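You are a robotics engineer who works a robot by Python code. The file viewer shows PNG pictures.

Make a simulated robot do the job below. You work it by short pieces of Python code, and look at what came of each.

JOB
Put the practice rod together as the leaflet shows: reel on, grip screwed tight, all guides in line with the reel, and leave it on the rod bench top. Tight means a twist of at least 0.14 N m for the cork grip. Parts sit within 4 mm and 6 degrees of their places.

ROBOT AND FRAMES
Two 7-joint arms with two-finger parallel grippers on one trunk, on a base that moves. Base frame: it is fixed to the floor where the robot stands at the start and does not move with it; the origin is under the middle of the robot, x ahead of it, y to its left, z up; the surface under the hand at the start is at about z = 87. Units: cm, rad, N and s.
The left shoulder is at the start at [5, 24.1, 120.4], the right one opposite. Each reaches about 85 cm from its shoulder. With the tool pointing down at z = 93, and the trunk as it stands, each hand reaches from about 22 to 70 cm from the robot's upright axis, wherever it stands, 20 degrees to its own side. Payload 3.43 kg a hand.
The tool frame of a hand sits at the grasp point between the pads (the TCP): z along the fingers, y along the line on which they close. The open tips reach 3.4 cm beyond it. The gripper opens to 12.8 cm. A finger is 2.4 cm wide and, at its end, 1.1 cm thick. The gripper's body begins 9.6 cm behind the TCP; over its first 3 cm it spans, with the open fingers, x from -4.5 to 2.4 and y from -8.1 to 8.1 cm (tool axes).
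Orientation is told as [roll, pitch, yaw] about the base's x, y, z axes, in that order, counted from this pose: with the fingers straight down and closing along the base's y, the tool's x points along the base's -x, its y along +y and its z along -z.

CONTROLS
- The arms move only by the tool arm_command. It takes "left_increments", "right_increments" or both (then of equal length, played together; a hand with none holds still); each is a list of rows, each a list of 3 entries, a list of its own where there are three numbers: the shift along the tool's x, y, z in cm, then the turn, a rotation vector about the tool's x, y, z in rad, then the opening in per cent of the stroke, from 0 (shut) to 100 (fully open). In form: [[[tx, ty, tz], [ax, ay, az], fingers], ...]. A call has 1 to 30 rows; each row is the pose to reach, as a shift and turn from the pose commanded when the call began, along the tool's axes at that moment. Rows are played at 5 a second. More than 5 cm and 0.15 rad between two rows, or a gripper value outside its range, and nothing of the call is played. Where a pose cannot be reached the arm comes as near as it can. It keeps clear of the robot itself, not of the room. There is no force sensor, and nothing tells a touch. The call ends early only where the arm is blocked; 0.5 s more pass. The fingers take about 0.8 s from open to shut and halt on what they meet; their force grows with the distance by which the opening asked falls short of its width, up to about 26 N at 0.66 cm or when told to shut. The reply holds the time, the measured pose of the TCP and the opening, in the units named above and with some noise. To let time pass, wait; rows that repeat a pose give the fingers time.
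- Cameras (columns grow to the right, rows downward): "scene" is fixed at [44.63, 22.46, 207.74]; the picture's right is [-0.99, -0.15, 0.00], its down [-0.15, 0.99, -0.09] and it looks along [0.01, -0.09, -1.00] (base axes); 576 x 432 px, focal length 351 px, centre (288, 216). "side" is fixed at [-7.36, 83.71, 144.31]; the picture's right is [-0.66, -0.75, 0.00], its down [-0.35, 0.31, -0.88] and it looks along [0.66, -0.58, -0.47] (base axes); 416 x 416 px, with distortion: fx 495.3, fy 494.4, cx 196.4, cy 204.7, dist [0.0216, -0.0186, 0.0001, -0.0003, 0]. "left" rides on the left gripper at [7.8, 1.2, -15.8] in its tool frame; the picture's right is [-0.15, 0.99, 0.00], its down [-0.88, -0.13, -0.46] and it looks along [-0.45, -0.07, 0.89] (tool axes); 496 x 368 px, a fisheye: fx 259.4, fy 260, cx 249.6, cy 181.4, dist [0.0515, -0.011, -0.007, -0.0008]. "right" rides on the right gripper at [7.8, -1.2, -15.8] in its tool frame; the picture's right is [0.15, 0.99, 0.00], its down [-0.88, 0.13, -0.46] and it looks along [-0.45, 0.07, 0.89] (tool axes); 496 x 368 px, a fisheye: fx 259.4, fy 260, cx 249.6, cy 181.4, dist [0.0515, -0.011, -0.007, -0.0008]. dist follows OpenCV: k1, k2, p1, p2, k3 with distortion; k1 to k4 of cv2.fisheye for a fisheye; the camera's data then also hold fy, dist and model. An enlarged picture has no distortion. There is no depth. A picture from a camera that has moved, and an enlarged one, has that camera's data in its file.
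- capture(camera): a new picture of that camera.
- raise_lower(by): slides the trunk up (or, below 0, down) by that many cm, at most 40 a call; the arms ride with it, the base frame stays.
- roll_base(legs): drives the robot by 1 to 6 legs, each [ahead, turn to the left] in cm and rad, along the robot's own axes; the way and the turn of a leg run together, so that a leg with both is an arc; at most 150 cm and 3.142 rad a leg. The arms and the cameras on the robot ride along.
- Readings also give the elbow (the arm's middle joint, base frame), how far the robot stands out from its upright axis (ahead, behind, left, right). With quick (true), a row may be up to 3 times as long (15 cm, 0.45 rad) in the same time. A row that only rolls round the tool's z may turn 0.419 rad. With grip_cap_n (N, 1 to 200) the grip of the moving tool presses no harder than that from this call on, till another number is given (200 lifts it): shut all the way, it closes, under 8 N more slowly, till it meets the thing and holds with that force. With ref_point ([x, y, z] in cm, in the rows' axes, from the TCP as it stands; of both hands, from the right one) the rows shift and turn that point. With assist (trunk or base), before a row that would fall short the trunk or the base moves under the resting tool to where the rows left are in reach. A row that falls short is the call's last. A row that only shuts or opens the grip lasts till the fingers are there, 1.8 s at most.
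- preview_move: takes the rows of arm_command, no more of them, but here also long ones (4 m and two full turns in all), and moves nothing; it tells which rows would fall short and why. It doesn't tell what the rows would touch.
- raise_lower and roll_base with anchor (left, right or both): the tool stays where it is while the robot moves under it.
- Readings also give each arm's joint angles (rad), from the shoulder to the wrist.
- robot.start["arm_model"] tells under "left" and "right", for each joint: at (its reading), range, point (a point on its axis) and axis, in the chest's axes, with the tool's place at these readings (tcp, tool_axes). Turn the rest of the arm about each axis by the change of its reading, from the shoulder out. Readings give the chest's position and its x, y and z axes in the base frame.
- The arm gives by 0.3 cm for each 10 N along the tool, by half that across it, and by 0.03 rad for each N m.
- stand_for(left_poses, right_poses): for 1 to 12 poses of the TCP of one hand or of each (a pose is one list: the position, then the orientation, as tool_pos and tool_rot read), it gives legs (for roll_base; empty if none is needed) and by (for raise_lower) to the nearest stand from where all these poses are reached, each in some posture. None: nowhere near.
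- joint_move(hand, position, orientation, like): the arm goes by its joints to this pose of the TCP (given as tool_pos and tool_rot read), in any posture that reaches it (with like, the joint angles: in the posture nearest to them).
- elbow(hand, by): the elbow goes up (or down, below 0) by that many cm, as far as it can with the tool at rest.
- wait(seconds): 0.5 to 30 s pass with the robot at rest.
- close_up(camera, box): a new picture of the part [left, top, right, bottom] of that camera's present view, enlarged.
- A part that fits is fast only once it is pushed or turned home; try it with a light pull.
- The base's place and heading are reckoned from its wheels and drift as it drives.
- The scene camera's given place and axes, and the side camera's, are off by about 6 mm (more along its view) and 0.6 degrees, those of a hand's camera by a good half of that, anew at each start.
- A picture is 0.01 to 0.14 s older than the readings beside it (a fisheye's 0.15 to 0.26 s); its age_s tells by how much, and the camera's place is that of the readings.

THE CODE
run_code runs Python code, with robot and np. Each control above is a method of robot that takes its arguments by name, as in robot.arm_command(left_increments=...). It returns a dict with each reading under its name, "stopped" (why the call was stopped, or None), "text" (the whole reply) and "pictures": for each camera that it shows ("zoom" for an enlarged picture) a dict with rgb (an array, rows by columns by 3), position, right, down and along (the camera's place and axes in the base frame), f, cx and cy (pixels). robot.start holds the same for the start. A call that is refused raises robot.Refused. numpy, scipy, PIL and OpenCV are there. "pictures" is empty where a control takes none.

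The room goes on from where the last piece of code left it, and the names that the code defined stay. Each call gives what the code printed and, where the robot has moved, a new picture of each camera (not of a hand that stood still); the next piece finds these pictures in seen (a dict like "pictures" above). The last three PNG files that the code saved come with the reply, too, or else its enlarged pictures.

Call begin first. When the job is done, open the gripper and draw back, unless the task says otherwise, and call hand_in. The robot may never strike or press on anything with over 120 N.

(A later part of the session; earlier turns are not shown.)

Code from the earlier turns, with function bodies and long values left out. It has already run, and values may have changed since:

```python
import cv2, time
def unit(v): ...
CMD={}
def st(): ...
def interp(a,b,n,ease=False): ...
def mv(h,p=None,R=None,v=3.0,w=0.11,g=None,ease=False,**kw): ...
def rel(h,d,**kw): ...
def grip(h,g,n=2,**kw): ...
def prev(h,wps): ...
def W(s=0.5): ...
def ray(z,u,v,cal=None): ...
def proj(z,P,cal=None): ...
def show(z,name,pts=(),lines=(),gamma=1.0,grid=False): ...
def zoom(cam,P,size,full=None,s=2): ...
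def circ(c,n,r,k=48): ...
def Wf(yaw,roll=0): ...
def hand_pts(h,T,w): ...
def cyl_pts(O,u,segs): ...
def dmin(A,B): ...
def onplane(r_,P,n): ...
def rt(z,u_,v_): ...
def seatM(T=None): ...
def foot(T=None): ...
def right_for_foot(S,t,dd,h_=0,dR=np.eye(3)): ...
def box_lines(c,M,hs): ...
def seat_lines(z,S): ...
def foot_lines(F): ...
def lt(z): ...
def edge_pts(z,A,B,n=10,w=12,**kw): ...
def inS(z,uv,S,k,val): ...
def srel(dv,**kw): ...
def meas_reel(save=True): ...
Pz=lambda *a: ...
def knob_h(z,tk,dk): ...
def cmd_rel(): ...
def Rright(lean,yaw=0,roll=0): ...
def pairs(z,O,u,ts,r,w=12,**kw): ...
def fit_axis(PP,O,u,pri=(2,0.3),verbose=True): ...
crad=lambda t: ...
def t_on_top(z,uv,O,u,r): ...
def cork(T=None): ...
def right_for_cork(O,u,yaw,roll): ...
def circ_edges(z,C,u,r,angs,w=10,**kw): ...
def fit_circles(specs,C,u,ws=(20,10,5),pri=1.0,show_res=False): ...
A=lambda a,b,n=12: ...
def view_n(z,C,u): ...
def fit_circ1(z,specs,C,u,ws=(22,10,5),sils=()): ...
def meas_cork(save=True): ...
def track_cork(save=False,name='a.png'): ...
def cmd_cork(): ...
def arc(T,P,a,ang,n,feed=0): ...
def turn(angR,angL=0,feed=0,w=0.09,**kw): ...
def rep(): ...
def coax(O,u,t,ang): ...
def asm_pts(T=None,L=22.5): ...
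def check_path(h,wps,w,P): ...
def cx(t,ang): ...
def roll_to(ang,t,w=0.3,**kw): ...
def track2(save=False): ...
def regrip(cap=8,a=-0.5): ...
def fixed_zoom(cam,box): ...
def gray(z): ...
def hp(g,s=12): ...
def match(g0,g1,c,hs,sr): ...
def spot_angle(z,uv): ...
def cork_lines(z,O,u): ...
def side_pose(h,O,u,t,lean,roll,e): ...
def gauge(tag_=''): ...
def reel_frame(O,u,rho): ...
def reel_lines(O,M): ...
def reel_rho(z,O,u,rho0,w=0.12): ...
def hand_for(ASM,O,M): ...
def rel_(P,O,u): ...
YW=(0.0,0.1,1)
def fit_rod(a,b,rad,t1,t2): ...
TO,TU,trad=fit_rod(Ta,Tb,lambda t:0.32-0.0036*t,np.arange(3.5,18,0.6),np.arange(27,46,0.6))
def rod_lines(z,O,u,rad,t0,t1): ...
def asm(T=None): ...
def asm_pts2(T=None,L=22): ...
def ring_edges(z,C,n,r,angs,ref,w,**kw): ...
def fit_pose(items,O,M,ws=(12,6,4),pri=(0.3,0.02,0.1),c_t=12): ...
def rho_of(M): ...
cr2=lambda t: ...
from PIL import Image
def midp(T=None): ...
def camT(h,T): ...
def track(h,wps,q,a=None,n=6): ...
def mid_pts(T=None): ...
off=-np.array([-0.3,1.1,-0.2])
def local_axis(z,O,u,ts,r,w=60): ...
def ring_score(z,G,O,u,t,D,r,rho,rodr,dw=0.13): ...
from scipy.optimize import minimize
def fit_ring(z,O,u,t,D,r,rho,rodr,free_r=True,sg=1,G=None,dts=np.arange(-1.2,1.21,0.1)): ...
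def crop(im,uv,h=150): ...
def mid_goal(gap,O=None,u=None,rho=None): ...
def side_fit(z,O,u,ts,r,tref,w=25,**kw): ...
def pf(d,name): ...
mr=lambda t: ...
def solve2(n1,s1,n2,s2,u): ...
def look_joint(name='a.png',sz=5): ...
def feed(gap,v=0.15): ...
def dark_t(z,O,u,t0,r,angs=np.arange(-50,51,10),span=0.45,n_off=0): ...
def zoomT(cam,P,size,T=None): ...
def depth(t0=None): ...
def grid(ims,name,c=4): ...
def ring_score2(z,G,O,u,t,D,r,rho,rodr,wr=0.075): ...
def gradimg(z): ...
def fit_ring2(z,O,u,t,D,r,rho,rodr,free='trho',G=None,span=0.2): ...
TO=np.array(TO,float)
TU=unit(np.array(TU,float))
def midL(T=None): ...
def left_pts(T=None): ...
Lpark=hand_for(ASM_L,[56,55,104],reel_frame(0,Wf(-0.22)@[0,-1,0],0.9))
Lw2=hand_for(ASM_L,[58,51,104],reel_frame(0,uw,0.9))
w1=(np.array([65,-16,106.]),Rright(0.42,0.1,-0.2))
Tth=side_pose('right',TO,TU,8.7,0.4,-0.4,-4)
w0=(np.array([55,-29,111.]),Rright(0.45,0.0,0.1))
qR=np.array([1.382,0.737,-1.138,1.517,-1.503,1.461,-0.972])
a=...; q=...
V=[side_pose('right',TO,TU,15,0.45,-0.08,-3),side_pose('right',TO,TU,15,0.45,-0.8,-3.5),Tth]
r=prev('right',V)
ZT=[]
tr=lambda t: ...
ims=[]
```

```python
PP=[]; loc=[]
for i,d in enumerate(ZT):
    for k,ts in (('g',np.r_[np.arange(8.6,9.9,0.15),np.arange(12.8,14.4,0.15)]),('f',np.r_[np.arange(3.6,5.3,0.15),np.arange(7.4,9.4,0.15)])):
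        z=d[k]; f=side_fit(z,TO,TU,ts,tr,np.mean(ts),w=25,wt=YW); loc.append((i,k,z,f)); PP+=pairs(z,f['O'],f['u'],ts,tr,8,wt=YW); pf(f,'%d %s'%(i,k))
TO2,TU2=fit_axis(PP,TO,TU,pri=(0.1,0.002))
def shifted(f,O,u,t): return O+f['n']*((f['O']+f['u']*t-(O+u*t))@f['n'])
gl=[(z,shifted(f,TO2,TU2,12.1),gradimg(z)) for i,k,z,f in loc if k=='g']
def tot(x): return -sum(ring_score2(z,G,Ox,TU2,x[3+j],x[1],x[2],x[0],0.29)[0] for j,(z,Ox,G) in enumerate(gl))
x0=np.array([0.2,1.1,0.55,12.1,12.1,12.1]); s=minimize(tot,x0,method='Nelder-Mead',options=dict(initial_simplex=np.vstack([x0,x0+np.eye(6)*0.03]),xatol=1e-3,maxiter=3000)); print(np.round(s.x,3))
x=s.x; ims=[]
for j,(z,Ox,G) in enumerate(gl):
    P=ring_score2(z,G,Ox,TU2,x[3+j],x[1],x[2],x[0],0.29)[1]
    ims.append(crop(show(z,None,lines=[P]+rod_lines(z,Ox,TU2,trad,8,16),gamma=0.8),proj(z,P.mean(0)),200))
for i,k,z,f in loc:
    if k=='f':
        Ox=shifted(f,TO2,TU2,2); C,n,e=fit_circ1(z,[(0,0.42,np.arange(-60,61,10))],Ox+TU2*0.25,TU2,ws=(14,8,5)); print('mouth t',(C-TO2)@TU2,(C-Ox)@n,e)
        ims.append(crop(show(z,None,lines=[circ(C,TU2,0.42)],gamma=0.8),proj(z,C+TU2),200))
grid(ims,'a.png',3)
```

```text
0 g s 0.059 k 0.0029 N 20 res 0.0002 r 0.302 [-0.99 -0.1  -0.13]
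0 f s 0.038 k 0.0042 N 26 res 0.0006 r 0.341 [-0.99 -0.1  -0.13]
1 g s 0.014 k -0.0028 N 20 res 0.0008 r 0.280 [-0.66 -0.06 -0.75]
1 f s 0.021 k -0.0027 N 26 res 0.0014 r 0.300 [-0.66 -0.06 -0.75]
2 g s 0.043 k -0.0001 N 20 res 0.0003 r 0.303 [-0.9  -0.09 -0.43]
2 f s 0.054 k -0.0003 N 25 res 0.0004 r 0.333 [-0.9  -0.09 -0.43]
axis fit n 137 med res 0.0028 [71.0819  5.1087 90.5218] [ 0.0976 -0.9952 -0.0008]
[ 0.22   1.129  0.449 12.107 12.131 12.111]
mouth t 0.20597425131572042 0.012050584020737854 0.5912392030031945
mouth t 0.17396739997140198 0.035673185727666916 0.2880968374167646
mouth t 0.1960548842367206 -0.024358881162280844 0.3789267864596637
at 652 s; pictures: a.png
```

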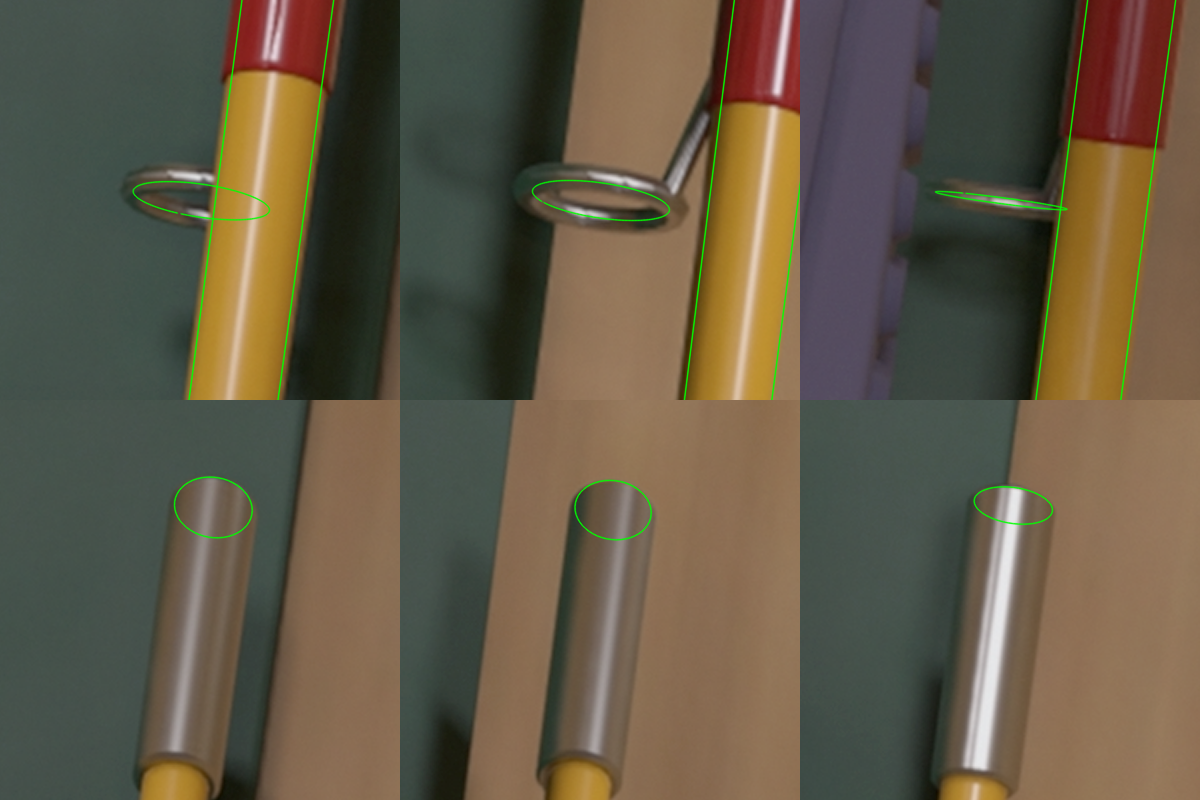

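```python
TO3=TO2+TU2*7-TU*7
Tt=side_pose('right',TO3,TU,8.72,0.4,-0.4,1.2)
grip('right',14,n=3)
mv('right',*side_pose('right',TO3,TU,8.72,0.4,-0.4,-1.0),v=1.0,ease=True)
mv('right',*Tt,v=0.5,ease=True); W(0.7); st()
z=zoom('right',TO3+TU*6,13); z['T']=camT('right',CMD['right'])
ts=np.r_[np.arange(3.6,5.3,0.15),np.arange(7.2,9.6,0.15)]
f=side_fit(z,TO3,TU,ts,tr,8.7,w=20,wt=YW); pf(f,'tip'); zpre=z
show(z,'a.png',pts=[TO3+TU*8.72],lines=rod_lines(z,TO3,TU,trad,3,13),gamma=0.8)
```

```text
left [ 52.69  45.87 105.72] [-0.703  0.387  1.036] w 2.55 err [ 0.0417 -0.0489 -0.0486] rot [0.0058 0.0019 0.0026] 
    q [ 1.475  1.702 -1.491  1.618  2.297 -1.189  0.951] elb [ 13.18  55.1  122.75]
right [71.27 -4.51 92.41] [ 0.431  0.378 -1.304] w 1.76 err [0.0264 0.0049 0.046 ] rot [0.0037 0.0016 0.0016] 
    q [ 1.169  0.429 -1.246  1.318 -1.881  1.054 -0.956] elb [ 41.79 -35.47 111.66]
t 657.8 chest [10.18, -0.04, 122.39]
tip s 0.045 k -0.0059 N 28 res 0.0003 r 0.230 [-0.89 -0.09 -0.44]
at 658 s; pictures: scene, right, side, a.png
```

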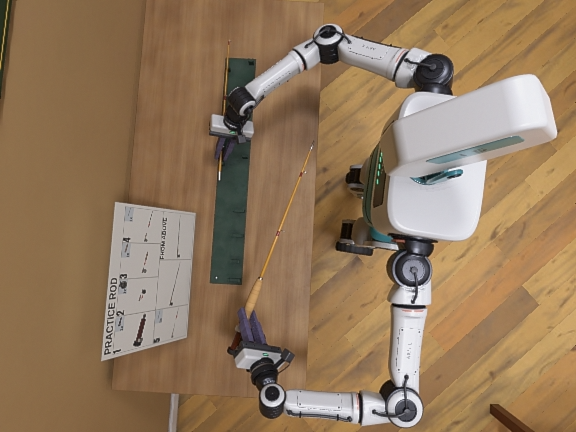

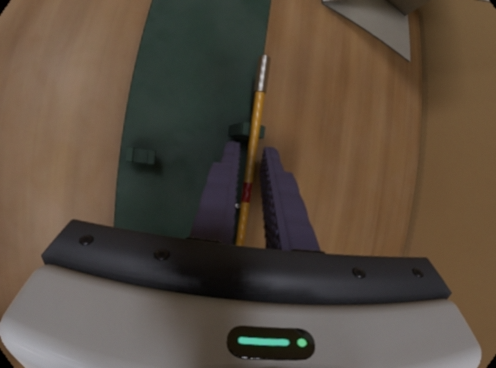

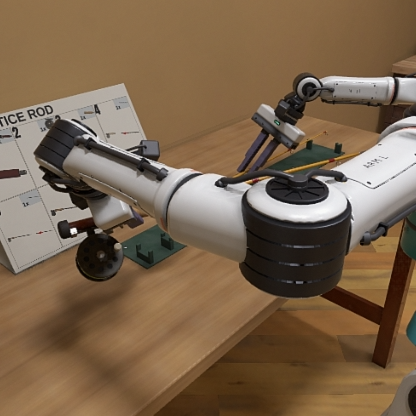

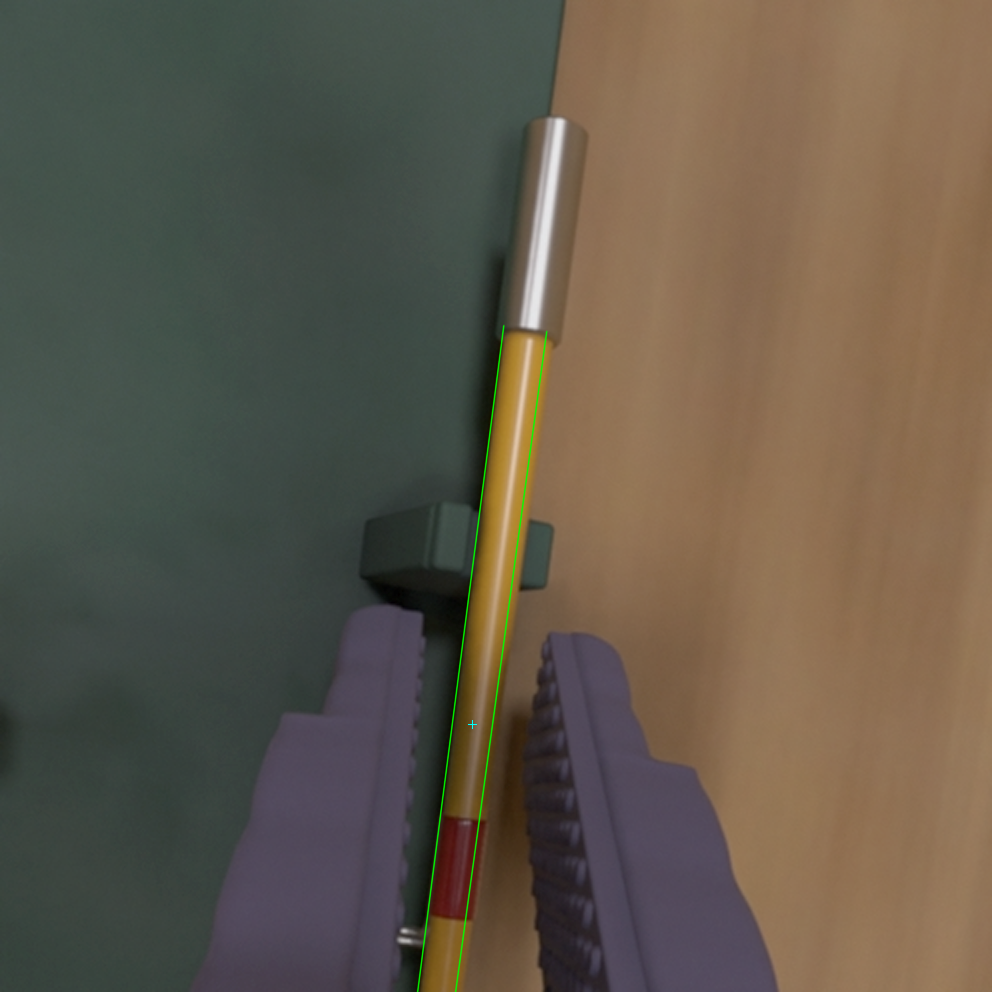

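```python
p,R=CMD['right']; mv('right',p+R@[0,0.04,0],v=0.1); W(0.5)
grip('right',0,n=6,grip_cap_n=4,log=False); st()
grip('right',0,n=4,grip_cap_n=200,log=False); st()
p,R=CMD['right']
TIP_R=(R.T@(TO3+TU*0.19+R@[0,0.04,0]-p),R.T@reel_frame(0,TU,0.2))   # origin = ferrule mouth
def tipp(T=None):
    p,R=T or CMD['right']; return p+R@TIP_R[0],R@TIP_R[1]
O,M=tipp(); u=M[:,0]; trad2=[0.345,-0.0036]; tr=lambda t:trad2[0]+trad2[1]*t
z=zoom('right',O+u*6,13); z['T']=camT('right',CMD['right'])
show(z,'a.png',pts=[O],lines=rod_lines(z,O,u,trad2,3,13)+[circ(O,u,0.42)],gamma=0.8)
```

```text
left [ 52.69  45.87 105.72] [-0.703  0.387  1.036] w 2.55 err [ 0.0417 -0.0489 -0.0486] rot [0.0058 0.0019 0.0026] 
    q [ 1.475  1.702 -1.491  1.618  2.297 -1.189  0.951] elb [ 13.18  55.1  122.75]
right [71.29 -4.5  92.41] [ 0.431  0.378 -1.304] w 0.65 err [0.0097 0.0113 0.0304] rot [0.0037 0.0016 0.0016] 
    q [ 1.169  0.429 -1.246  1.316 -1.881  1.056 -0.956] elb [ 41.89 -35.42 111.41]
t 660.9 chest [10.18, -0.04, 122.39]
left [ 52.69  45.87 105.72] [-0.703  0.387  1.036] w 2.55 err [ 0.0417 -0.0489 -0.0486] rot [0.0058 0.0019 0.0026] 
    q [ 1.475  1.702 -1.491  1.618  2.297 -1.189  0.951] elb [ 13.18  55.1  122.75]
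right [71.29 -4.49 92.41] [ 0.431  0.378 -1.304] w 0.65 err [0.0097 0.0213 0.0304] rot [0.0037 0.0016 0.0016] 
    q [ 1.169  0.429 -1.246  1.316 -1.881  1.056 -0.956] elb [ 41.89 -35.42 111.41]
t 661.8 chest [10.18, -0.04, 122.39]
at 662 s; pictures: scene, right, side, a.png
```

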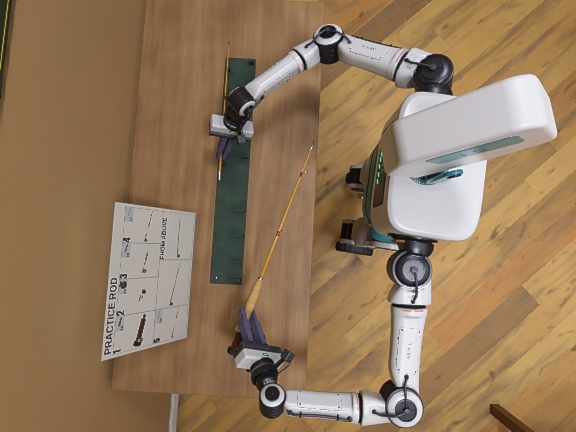

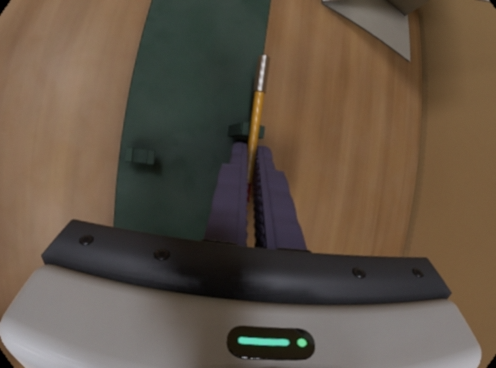

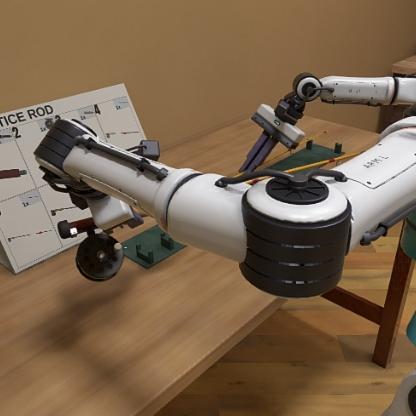

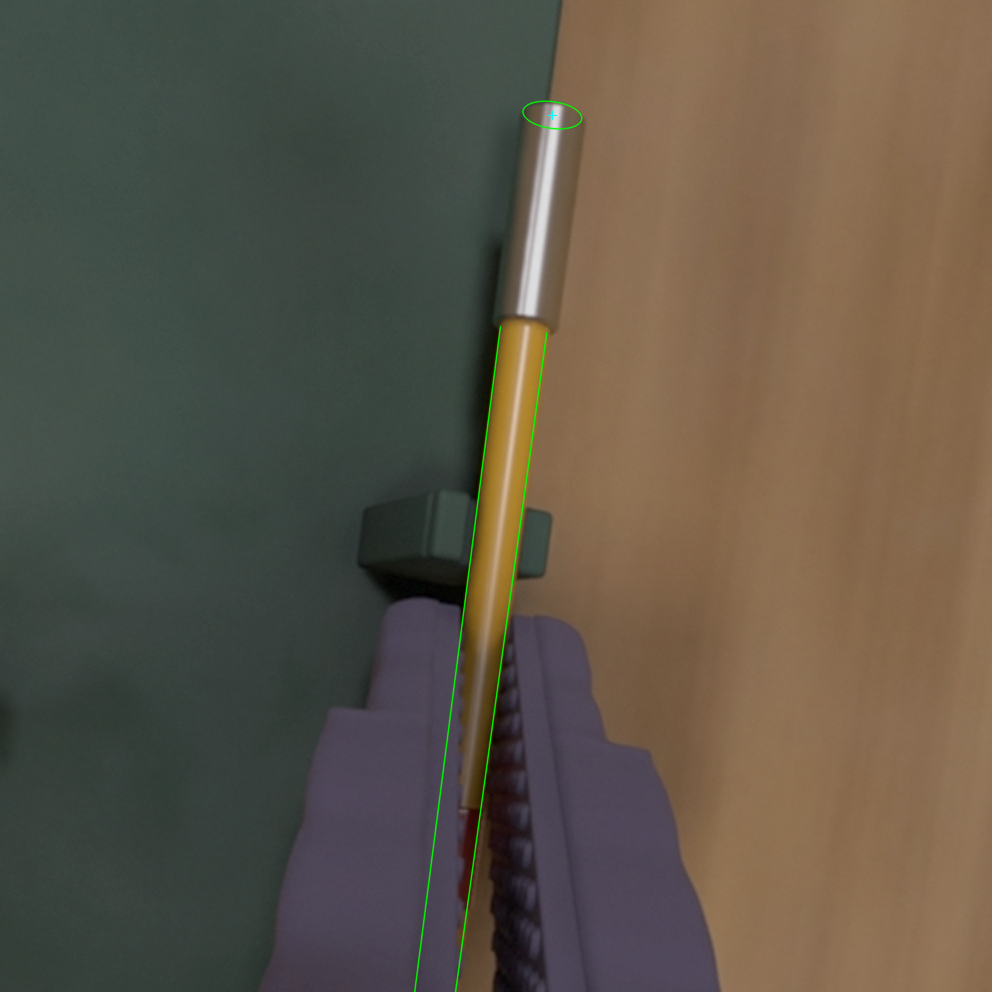

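```python
rel('right',[0,0,1.5],v=0.3); rel('right',[0,0,5],v=1.0,ease=True); W(0.5)
O0,M0=tipp(); outs=[]; ZS=[]
for rho_ in (-0.03,-0.18,-0.33):
    Mn=reel_frame(0,M0[:,0],rho_); On=np.array([65.6,1.0,98.5])
    mv('right',*hand_for(TIP_R,On,Mn),v=1.2,w=0.05,ease=True); W(0.7)
    O,M=tipp(); u=M[:,0]
    z=zoom('scene',O+u*29.9+off,3); z1=zoom('scene',O+u*11.9+off,3); ZS.append((z,z1,O,M))
    outs.append(crop(show(z,None,gamma=0.8),(576,432),250))
outs+= [crop(show(a[1],None,gamma=0.8),(576,432),250) for a in ZS]
grid(outs,'a.png',3); st()
```

```text
left [ 52.69  45.87 105.72] [-0.703  0.387  1.036] w 2.55 err [ 0.0417 -0.0489 -0.0486] rot [0.0058 0.0019 0.0026] 
    q [ 1.475  1.702 -1.491  1.618  2.297 -1.189  0.951] elb [ 13.18  55.1  122.75]
right [64.94 -8.51 99.79] [ 0.971  0.242 -1.142] w 0.65 err [0.0012 0.0017 0.147 ] rot [-0.      0.0003 -0.0003] 
    q [ 0.972  0.824 -1.196  2.039 -2.555  0.843 -0.55 ] elb [ 33.87 -45.74 110.54]
t 672.8 chest [10.18, -0.04, 122.39]
at 673 s; pictures: scene, right, side, a.png
```

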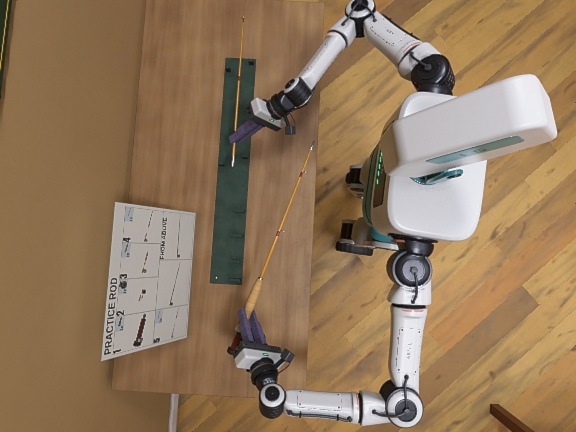

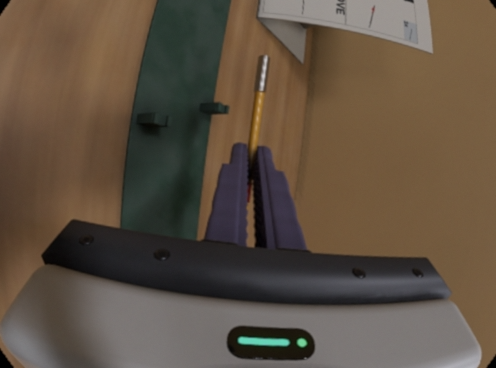

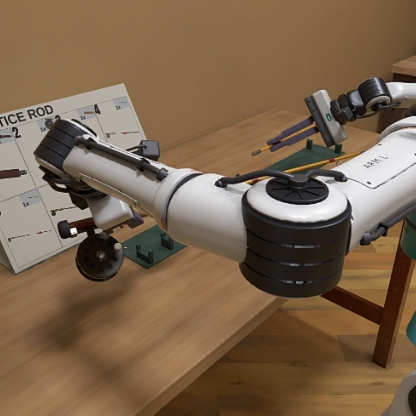

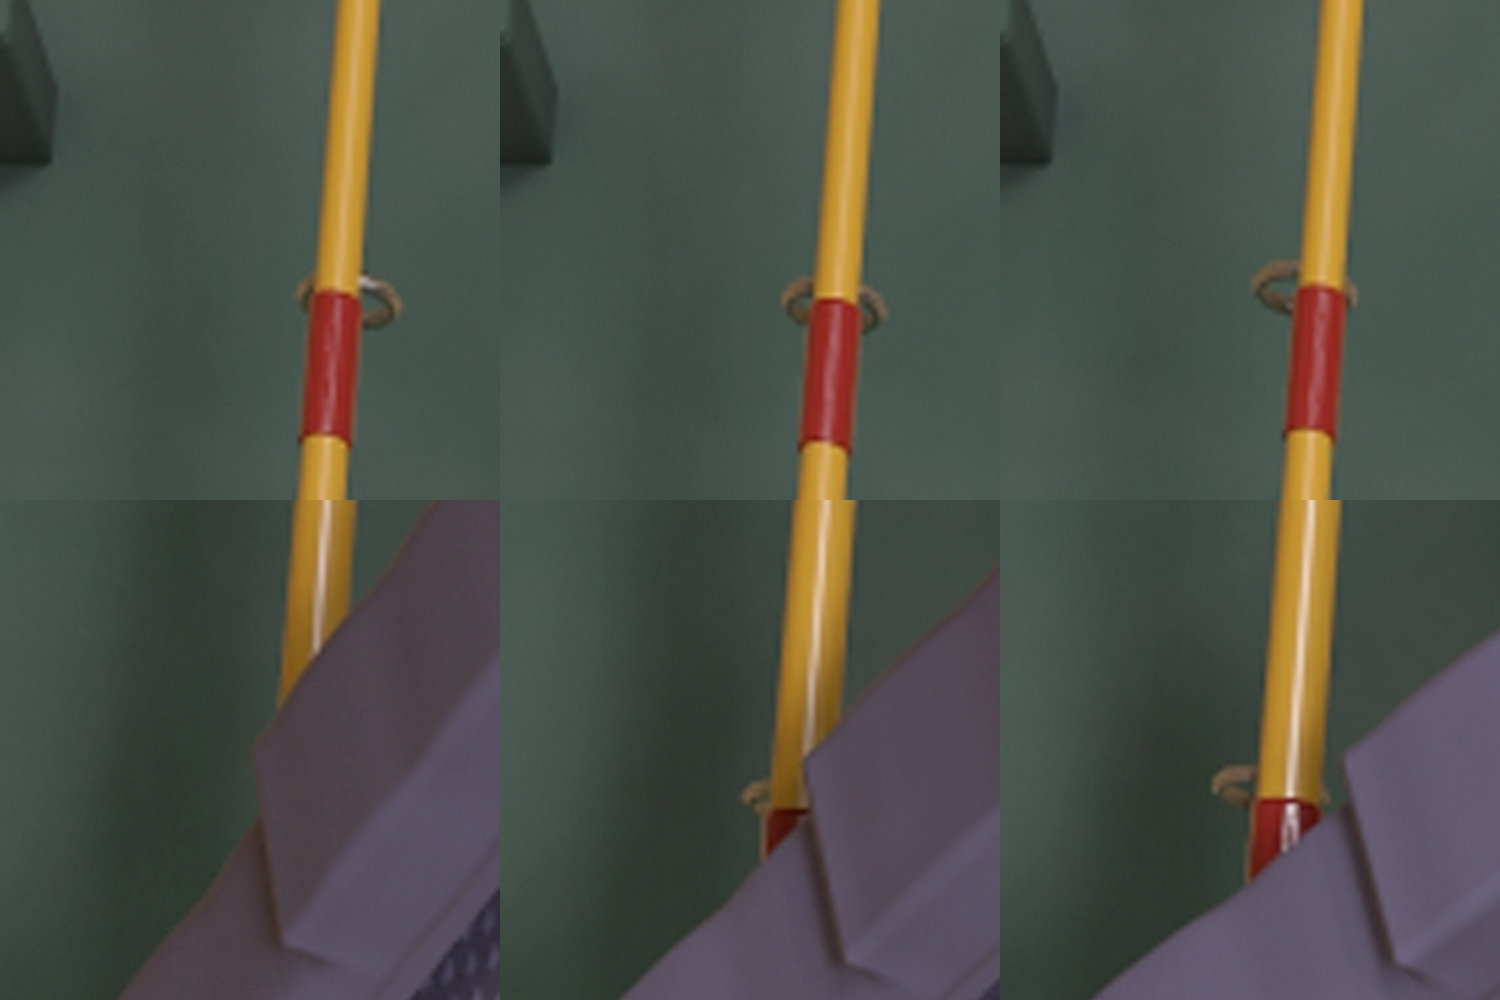

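```python
outs=[]; dd=[]
for z,z1,O,M in ZS:
    u=M[:,0]
    O2,u2,sd=local_axis(z,O+off,u,np.r_[np.arange(25,27.2,0.2),np.arange(31.5,34,0.2)],tr)
    t_,rho_,r_,sc,P=fit_ring(z,O2,u2,30,1.05,0.49,rho_of(M),0.27)
    print('model rho %.3f meas %.3f diff %.3f t %.2f r %.3f score %.1f sd %.3f'%(rho_of(M),rho_,rho_-rho_of(M),t_,r_,sc,sd)); dd.append(rho_-rho_of(M))
    outs.append(crop(show(z,None,lines=[P]+rod_lines(z,O2,u2,trad2,25,34),gamma=0.8),proj(z,P.mean(0)),120))
Image.fromarray(cv2.resize(np.hstack(outs),None,fx=2,fy=2)).save('a.png')
```

```text
model rho -0.030 meas 0.102 diff 0.132 t 30.13 r 0.327 score 13.4 sd 0.004
model rho -0.180 meas -0.184 diff -0.004 t 30.05 r 0.483 score 11.7 sd 0.003
model rho -0.330 meas -0.578 diff -0.248 t 30.14 r 0.243 score 12.6 sd 0.003
at 673 s; pictures: a.png
```

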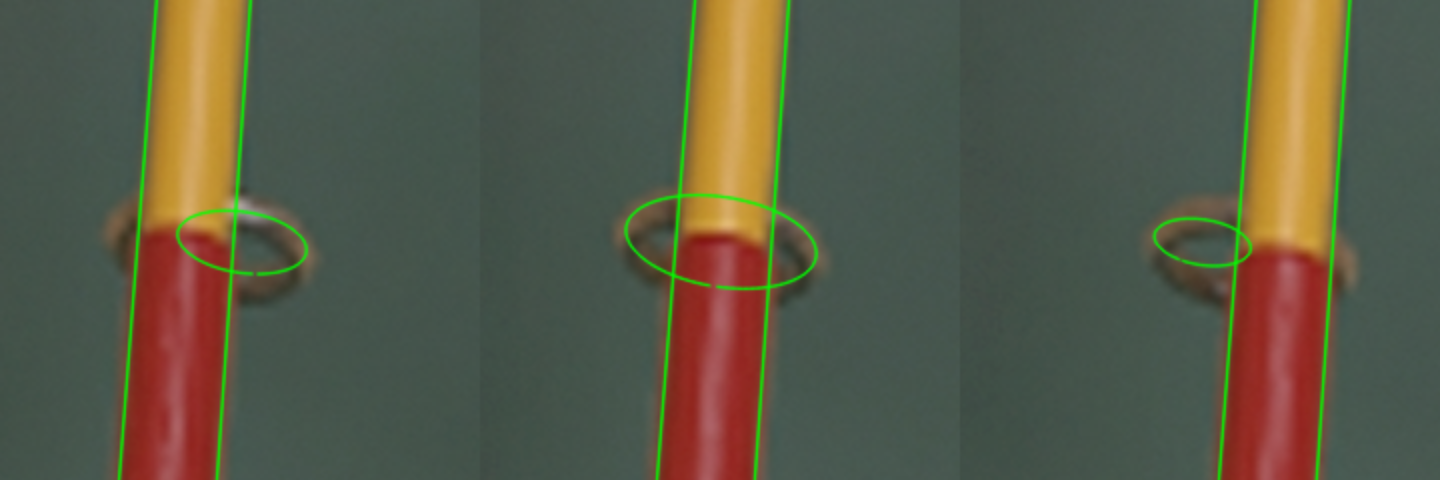

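```python
def tip_pts(T=None):
    O,M=tipp(T); return cyl_pts(O,M[:,0],[(0,50.2,0.5)])
OF,MF=midL(Lw2); uF=MF[:,0]; EF=OF+uF*47.05; print(EF,uF,rho_of(MF))
def tip_goal(gap,d=np.zeros(3),u=None): 
    u=uF if u is None else u
    return hand_for(TIP_R,EF+d+u*gap,reel_frame(0,u,0.903))
wa=hand_for(TIP_R,np.array([62,-8,104.]),reel_frame(0,unit([0.05,-1,0]),0.3))
wb=hand_for(TIP_R,np.array([56,-18,104.]),reel_frame(0,unit([-0.05,-1,0]),0.8))
wc=tip_goal(7)
qR=np.array([0.972,0.824,-1.196,2.039,-2.555,0.843,-0.55]); q=qR; a=CMD['right']; PL=left_pts()
for b in [wa,wb,wc]:
    q,e,m=track('right',[b],q,a)
    print(np.round(b[0],1),np.round(q,2),e,m,round(min(dmin(PL,np.vstack([tip_pts(T_),hand_pts('right',T_,1)])) for T_ in interp(a,b,8)),1), round(min(tip_pts(T_)[:,2].min() for T_ in interp(a,b,8)),1)); a=b
PR=np.vstack([tip_pts(wc),hand_pts('right',wc,1)])
print('left path',round(min(dmin(PR,left_pts(T_)) for T_ in interp(CMD['left'],Lw2,12)),1))
r=prev('right',[wa,wb,wc,tip_goal(-3.5)]); r=prev('left',[Lw2])
```

```text
[ 51.1531 -14.5936 104.0653] [-0.1044 -0.9945  0.0018] 0.9030000000000004
[ 61.9 -17.4 105.9] [ 1.58  0.94 -1.44  1.8  -1.46  1.21 -0.83] 0.0 0.46 7.8 98.3
[ 55.9 -27.4 106. ] [ 1.75  1.03 -1.67  1.54 -1.04  1.57 -0.96] 0.0 0.43 15.8 103.2
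[ 50. -31. 106.] [ 1.74  1.21 -1.65  1.67 -1.    1.66 -0.9 ] 0.0 0.35 14.2 103.5
left path 6.7
every row is in reach
every row is in reach
at 673 s; pictures: scene, side
```

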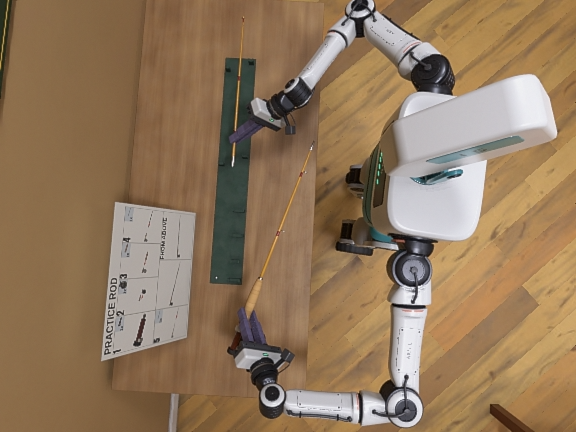

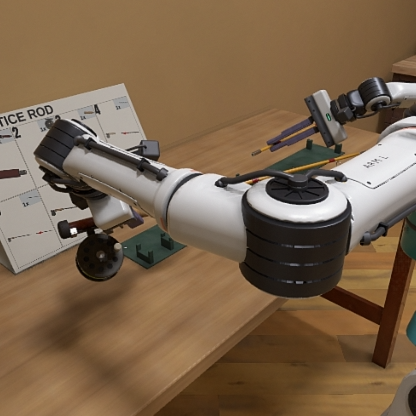

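```python
mv('right',*wa,v=2.0,w=0.07,ease=True); mv('right',*wb,v=2.0,w=0.07,ease=True); mv('right',*wc,v=2.0,w=0.07,ease=True)
mv('left',*Lw2,v=1.0,w=0.015,ease=True); W(0.8)
mv('right',*tip_goal(1.5),v=1.0,ease=True); W(0.8); st()
O,M=tipp(); u=M[:,0]
zr=zoom('right',EF+uF*0.8,8); zr['T']=camT('right',CMD['right'])
show(zr,'a.png',pts=[O,EF],lines=rod_lines(zr,O,u,[0.42,0],0,3)+rod_lines(zr,OF,uF,[0.25,0],43.7,47.05),gamma=0.8)
zs=zoom('side',EF+uF*0.8+off,9); show(zs,'b.png',pts=[O+off,EF+off],gamma=0.8)
zc=zoom('scene',EF+uF*0.8+off,9); show(zc,'c.png',pts=[O+off,EF+off],gamma=0.8)
```

```text
left [ 55.94  41.54 105.72] [-0.708  0.392  1.145] w 2.55 err [ 0.1805 -0.043  -0.0486] rot [-0.0009  0.0004 -0.0065] 
    q [ 1.45   1.656 -1.466  1.756  2.185 -1.005  1.21 ] elb [ 14.76  55.28 122.9 ]
right [ 50.7  -25.44 106.05] [-0.327  0.376 -1.796] w 0.65 err [0.082  0.0404 0.0311] rot [-0.003   0.0007  0.0048] 
    q [ 1.318  1.058 -1.098  1.716 -1.159  1.759 -0.679] elb [ 31.39 -50.3  119.18]
t 687.1 chest [10.18, -0.04, 122.43]
at 687 s; pictures: scene, right, left, side, a.png, b.png, c.png
```

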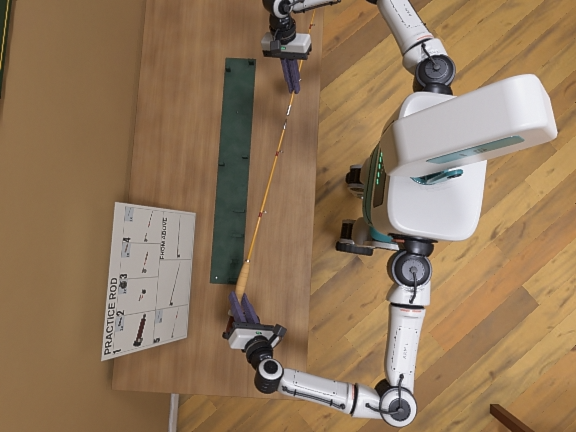

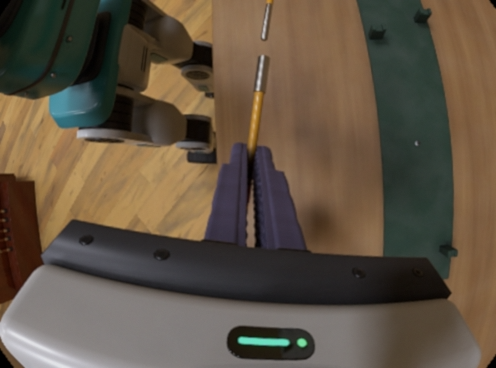

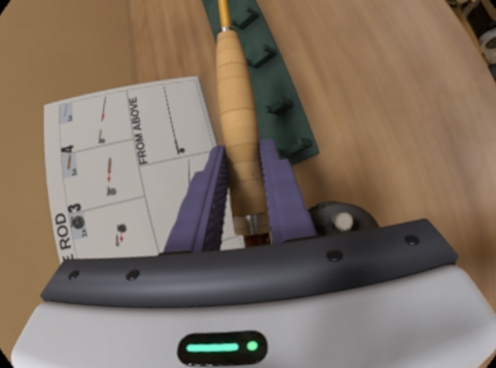

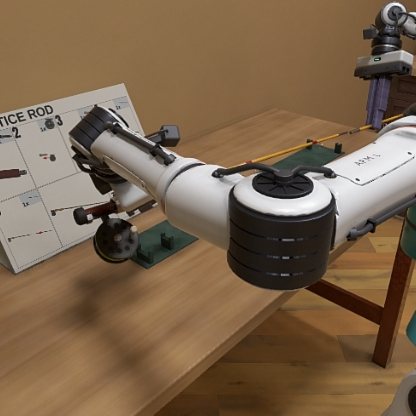

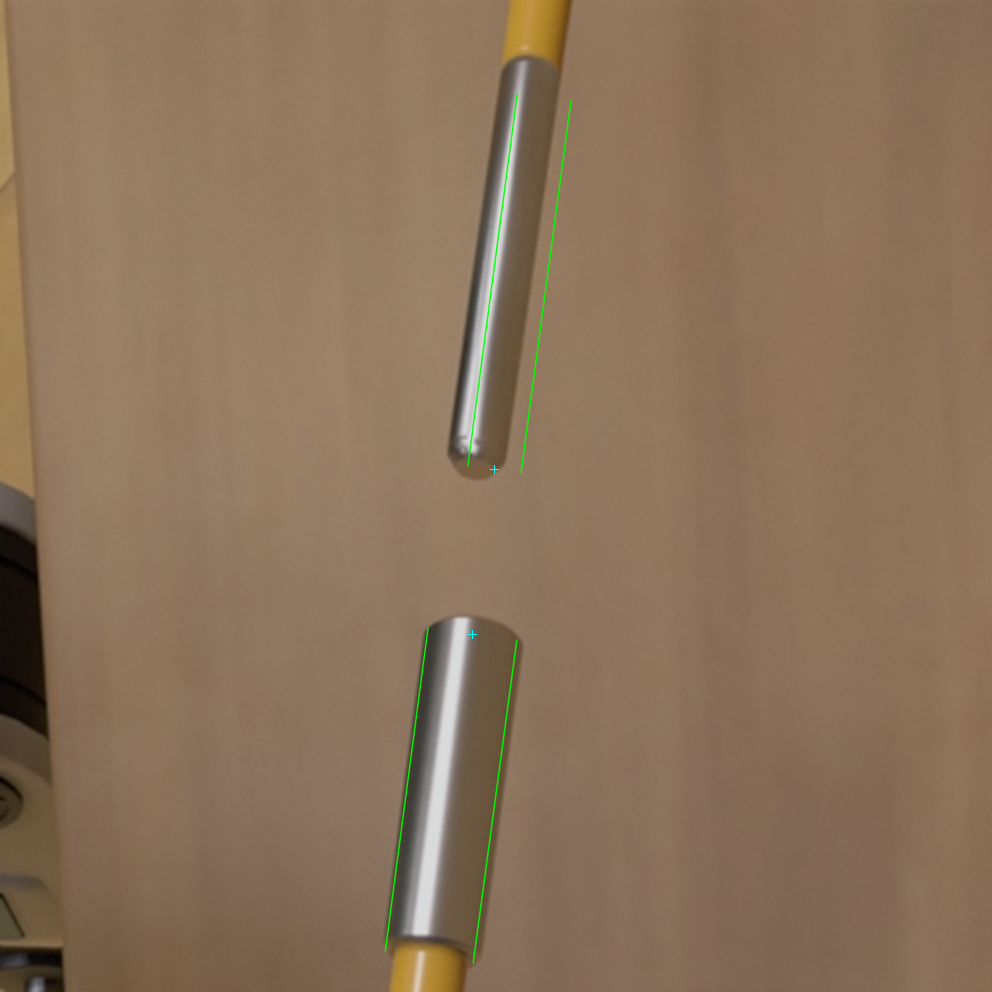

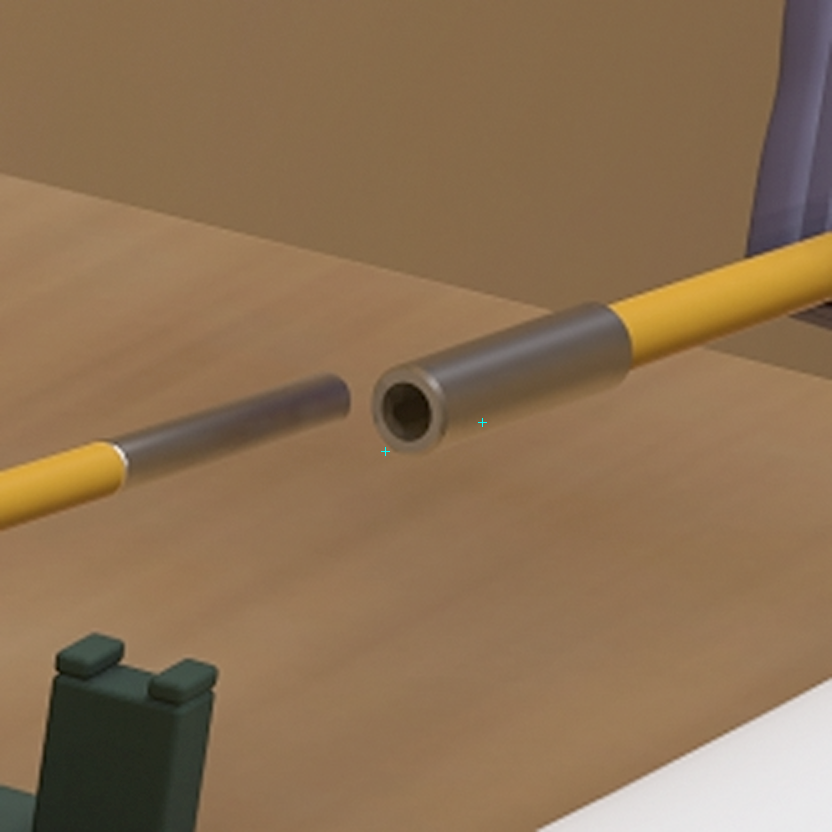

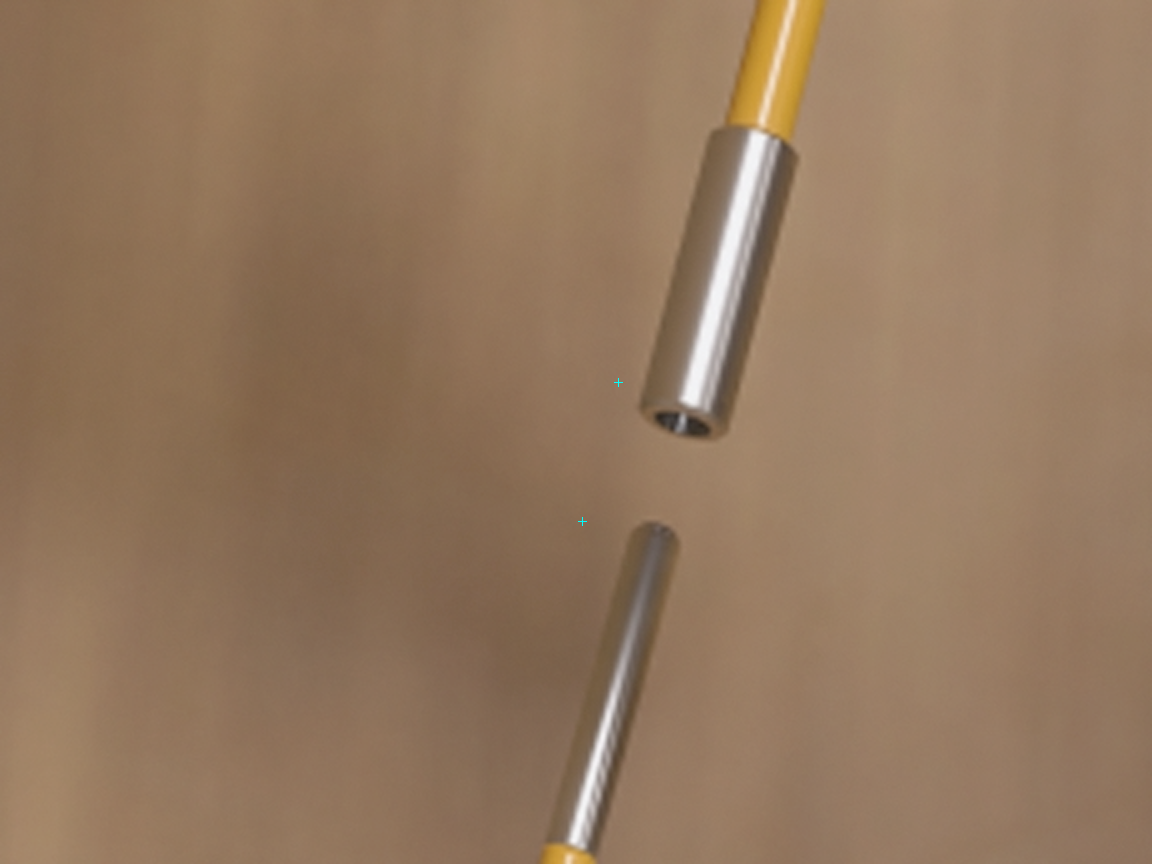

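```python
O,M=tipp(); u=M[:,0]
def cam_off(z,uv,P):
    o,d=ray(z,*uv); return o+d*((P-o)@d)-P
OFFS={'side':cam_off(zs,(408,410),O),'scene':cam_off(zc,(683,423),O),'right':np.zeros(3)}; print(OFFS)
def joint_meas(name='a.png',cams=('right','side','scene'),verbose=True):
    O,M=tipp(); u=M[:,0]; out={}; ims=[]
    tE=(EF-O)@u
    for c in cams:
        of=OFFS[c]; z=zoom(c,EF+of,{'right':13,'side':12,'scene':15}[c])
        if c=='right': z['T']=camT('right',CMD['right'])
        tsm=np.arange(40.0,43.3,0.15) if c=='right' else np.arange(38.4,43.2,0.15); tst=np.arange(3.4,6.4,0.15)
        Om_,um_,_=local_axis(z,OF+of,uF,tsm,mr); fm=side_fit(z,Om_,um_,tsm,mr,47.05,w=10,wt=YW)
        Ot_,ut_,_=local_axis(z,O+of,u,tst,tr); ft=side_fit(z,Ot_,ut_,tst,tr,0,w=10,wt=YW)
        n=view_n(z,EF+of,uF)
        # offsets with the common slope
        km,kt=fm['u']@n,ft['u']@n
        Pm=fm['O']+fm['u']*np.mean(tsm); Pt=ft['O']+ft['u']*np.mean(tst); k=(km*2+kt)/3
        s=(Pm-Pt)@n-k*((Pm-Pt)@uF)
        s_own=(Pm-Pt)@n+km*((EF+of-Pm)@uF)-kt*((EF+of-Pt)@uF)
        out[c]=(n,s,s_own,km,kt)
        if verbose: print(c,'mid-tip %.3f (own slopes %.3f) km %.4f kt %.4f r %.3f %.3f'%(s,s_own,km,kt,fm['r'],ft['r']),np.round(n,2))
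        im=show(z,None,lines=rod_lines(z,fm['O'],fm['u'],[0.27,0],38,47)+rod_lines(z,ft['O'],ft['u'],[0.33,0],0,7),gamma=0.8)
        ims.append(crop(im,proj(z,EF+of),400))
    if name: Image.fromarray(cv2.resize(np.hstack(ims),None,fx=0.7,fy=0.7,interpolation=cv2.INTER_AREA)).save(name)
    return out
m=joint_meas()
```

```text
{'side': array([0.4674, 0.0551, 0.5543]), 'scene': array([-0.4165, -0.751 ,  0.2614]), 'right': array([0., 0., 0.])}
right mid-tip 0.236 (own slopes 0.206) km 0.0111 kt -0.0011 r 0.271 0.333 [-0.97  0.1   0.24]
side mid-tip -0.238 (own slopes -0.215) km -0.0075 kt 0.0030 r 0.261 0.291 [-0.5   0.05 -0.87]
scene mid-tip 0.064 (own slopes 0.032) km 0.0092 kt -0.0051 r 0.280 0.331 [-0.99  0.1  -0.1 ]
at 687 s; pictures: a.png
```

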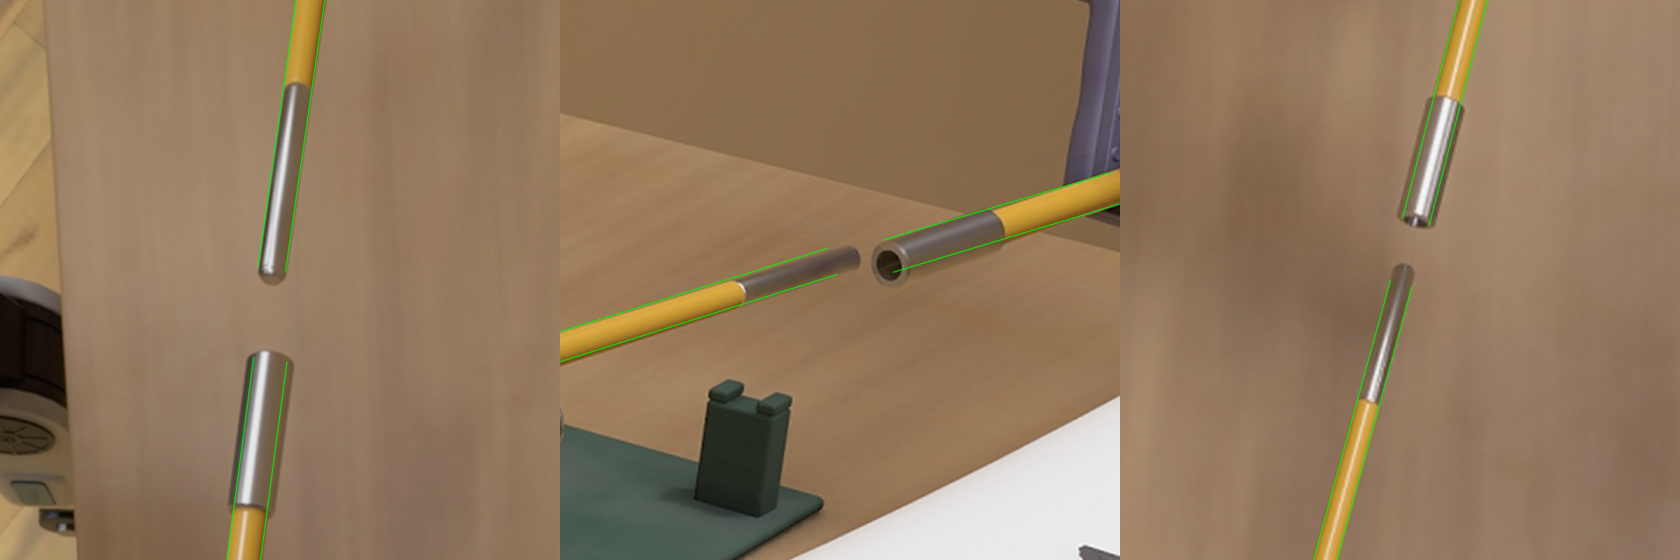

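```python
def lsq_off(m,idx=2,w={'right':1,'side':1,'scene':0.5}):
    A_=np.array([m[c][0]*w[c] for c in m]+[uF]); b=np.array([m[c][idx]*w[c] for c in m]+[0]); return np.linalg.lstsq(A_,b,rcond=None)[0]
dT=lsq_off(m); print(dT)
uT=unit(uF+[-0.008,0,0.007])
mv('right',*tip_goal(0.7,dT,uT),v=0.3,ease=True); W(0.8)
m=joint_meas(); print(lsq_off(m),lsq_off(m,1))
zs=zoom('side',EF+OFFS['side'],5); zr=zoom('right',EF+dT,5); zc=zoom('scene',EF+OFFS['scene'],5)
Image.fromarray(np.hstack([crop(show(z,None,gamma=0.8),(z['img'].shape[1]/2,z['img'].shape[0]/2),300) for z in (zr,zs,zc)])).save('b.png')
```

```text
[-0.1195  0.0131  0.3232]
right mid-tip -0.022 (own slopes -0.023) km 0.0093 kt 0.0086 r 0.273 0.333 [-0.97  0.1   0.23]
side mid-tip -0.133 (own slopes -0.154) km -0.0073 kt -0.0200 r 0.261 0.285 [-0.5   0.05 -0.87]
scene mid-tip -0.071 (own slopes -0.081) km 0.0091 kt 0.0030 r 0.280 0.332 [-0.99  0.1  -0.1 ]
[ 0.0591 -0.0059  0.144 ] [ 0.0526 -0.0053  0.1234]
at 689 s; pictures: scene, right, side, a.png, b.png
```

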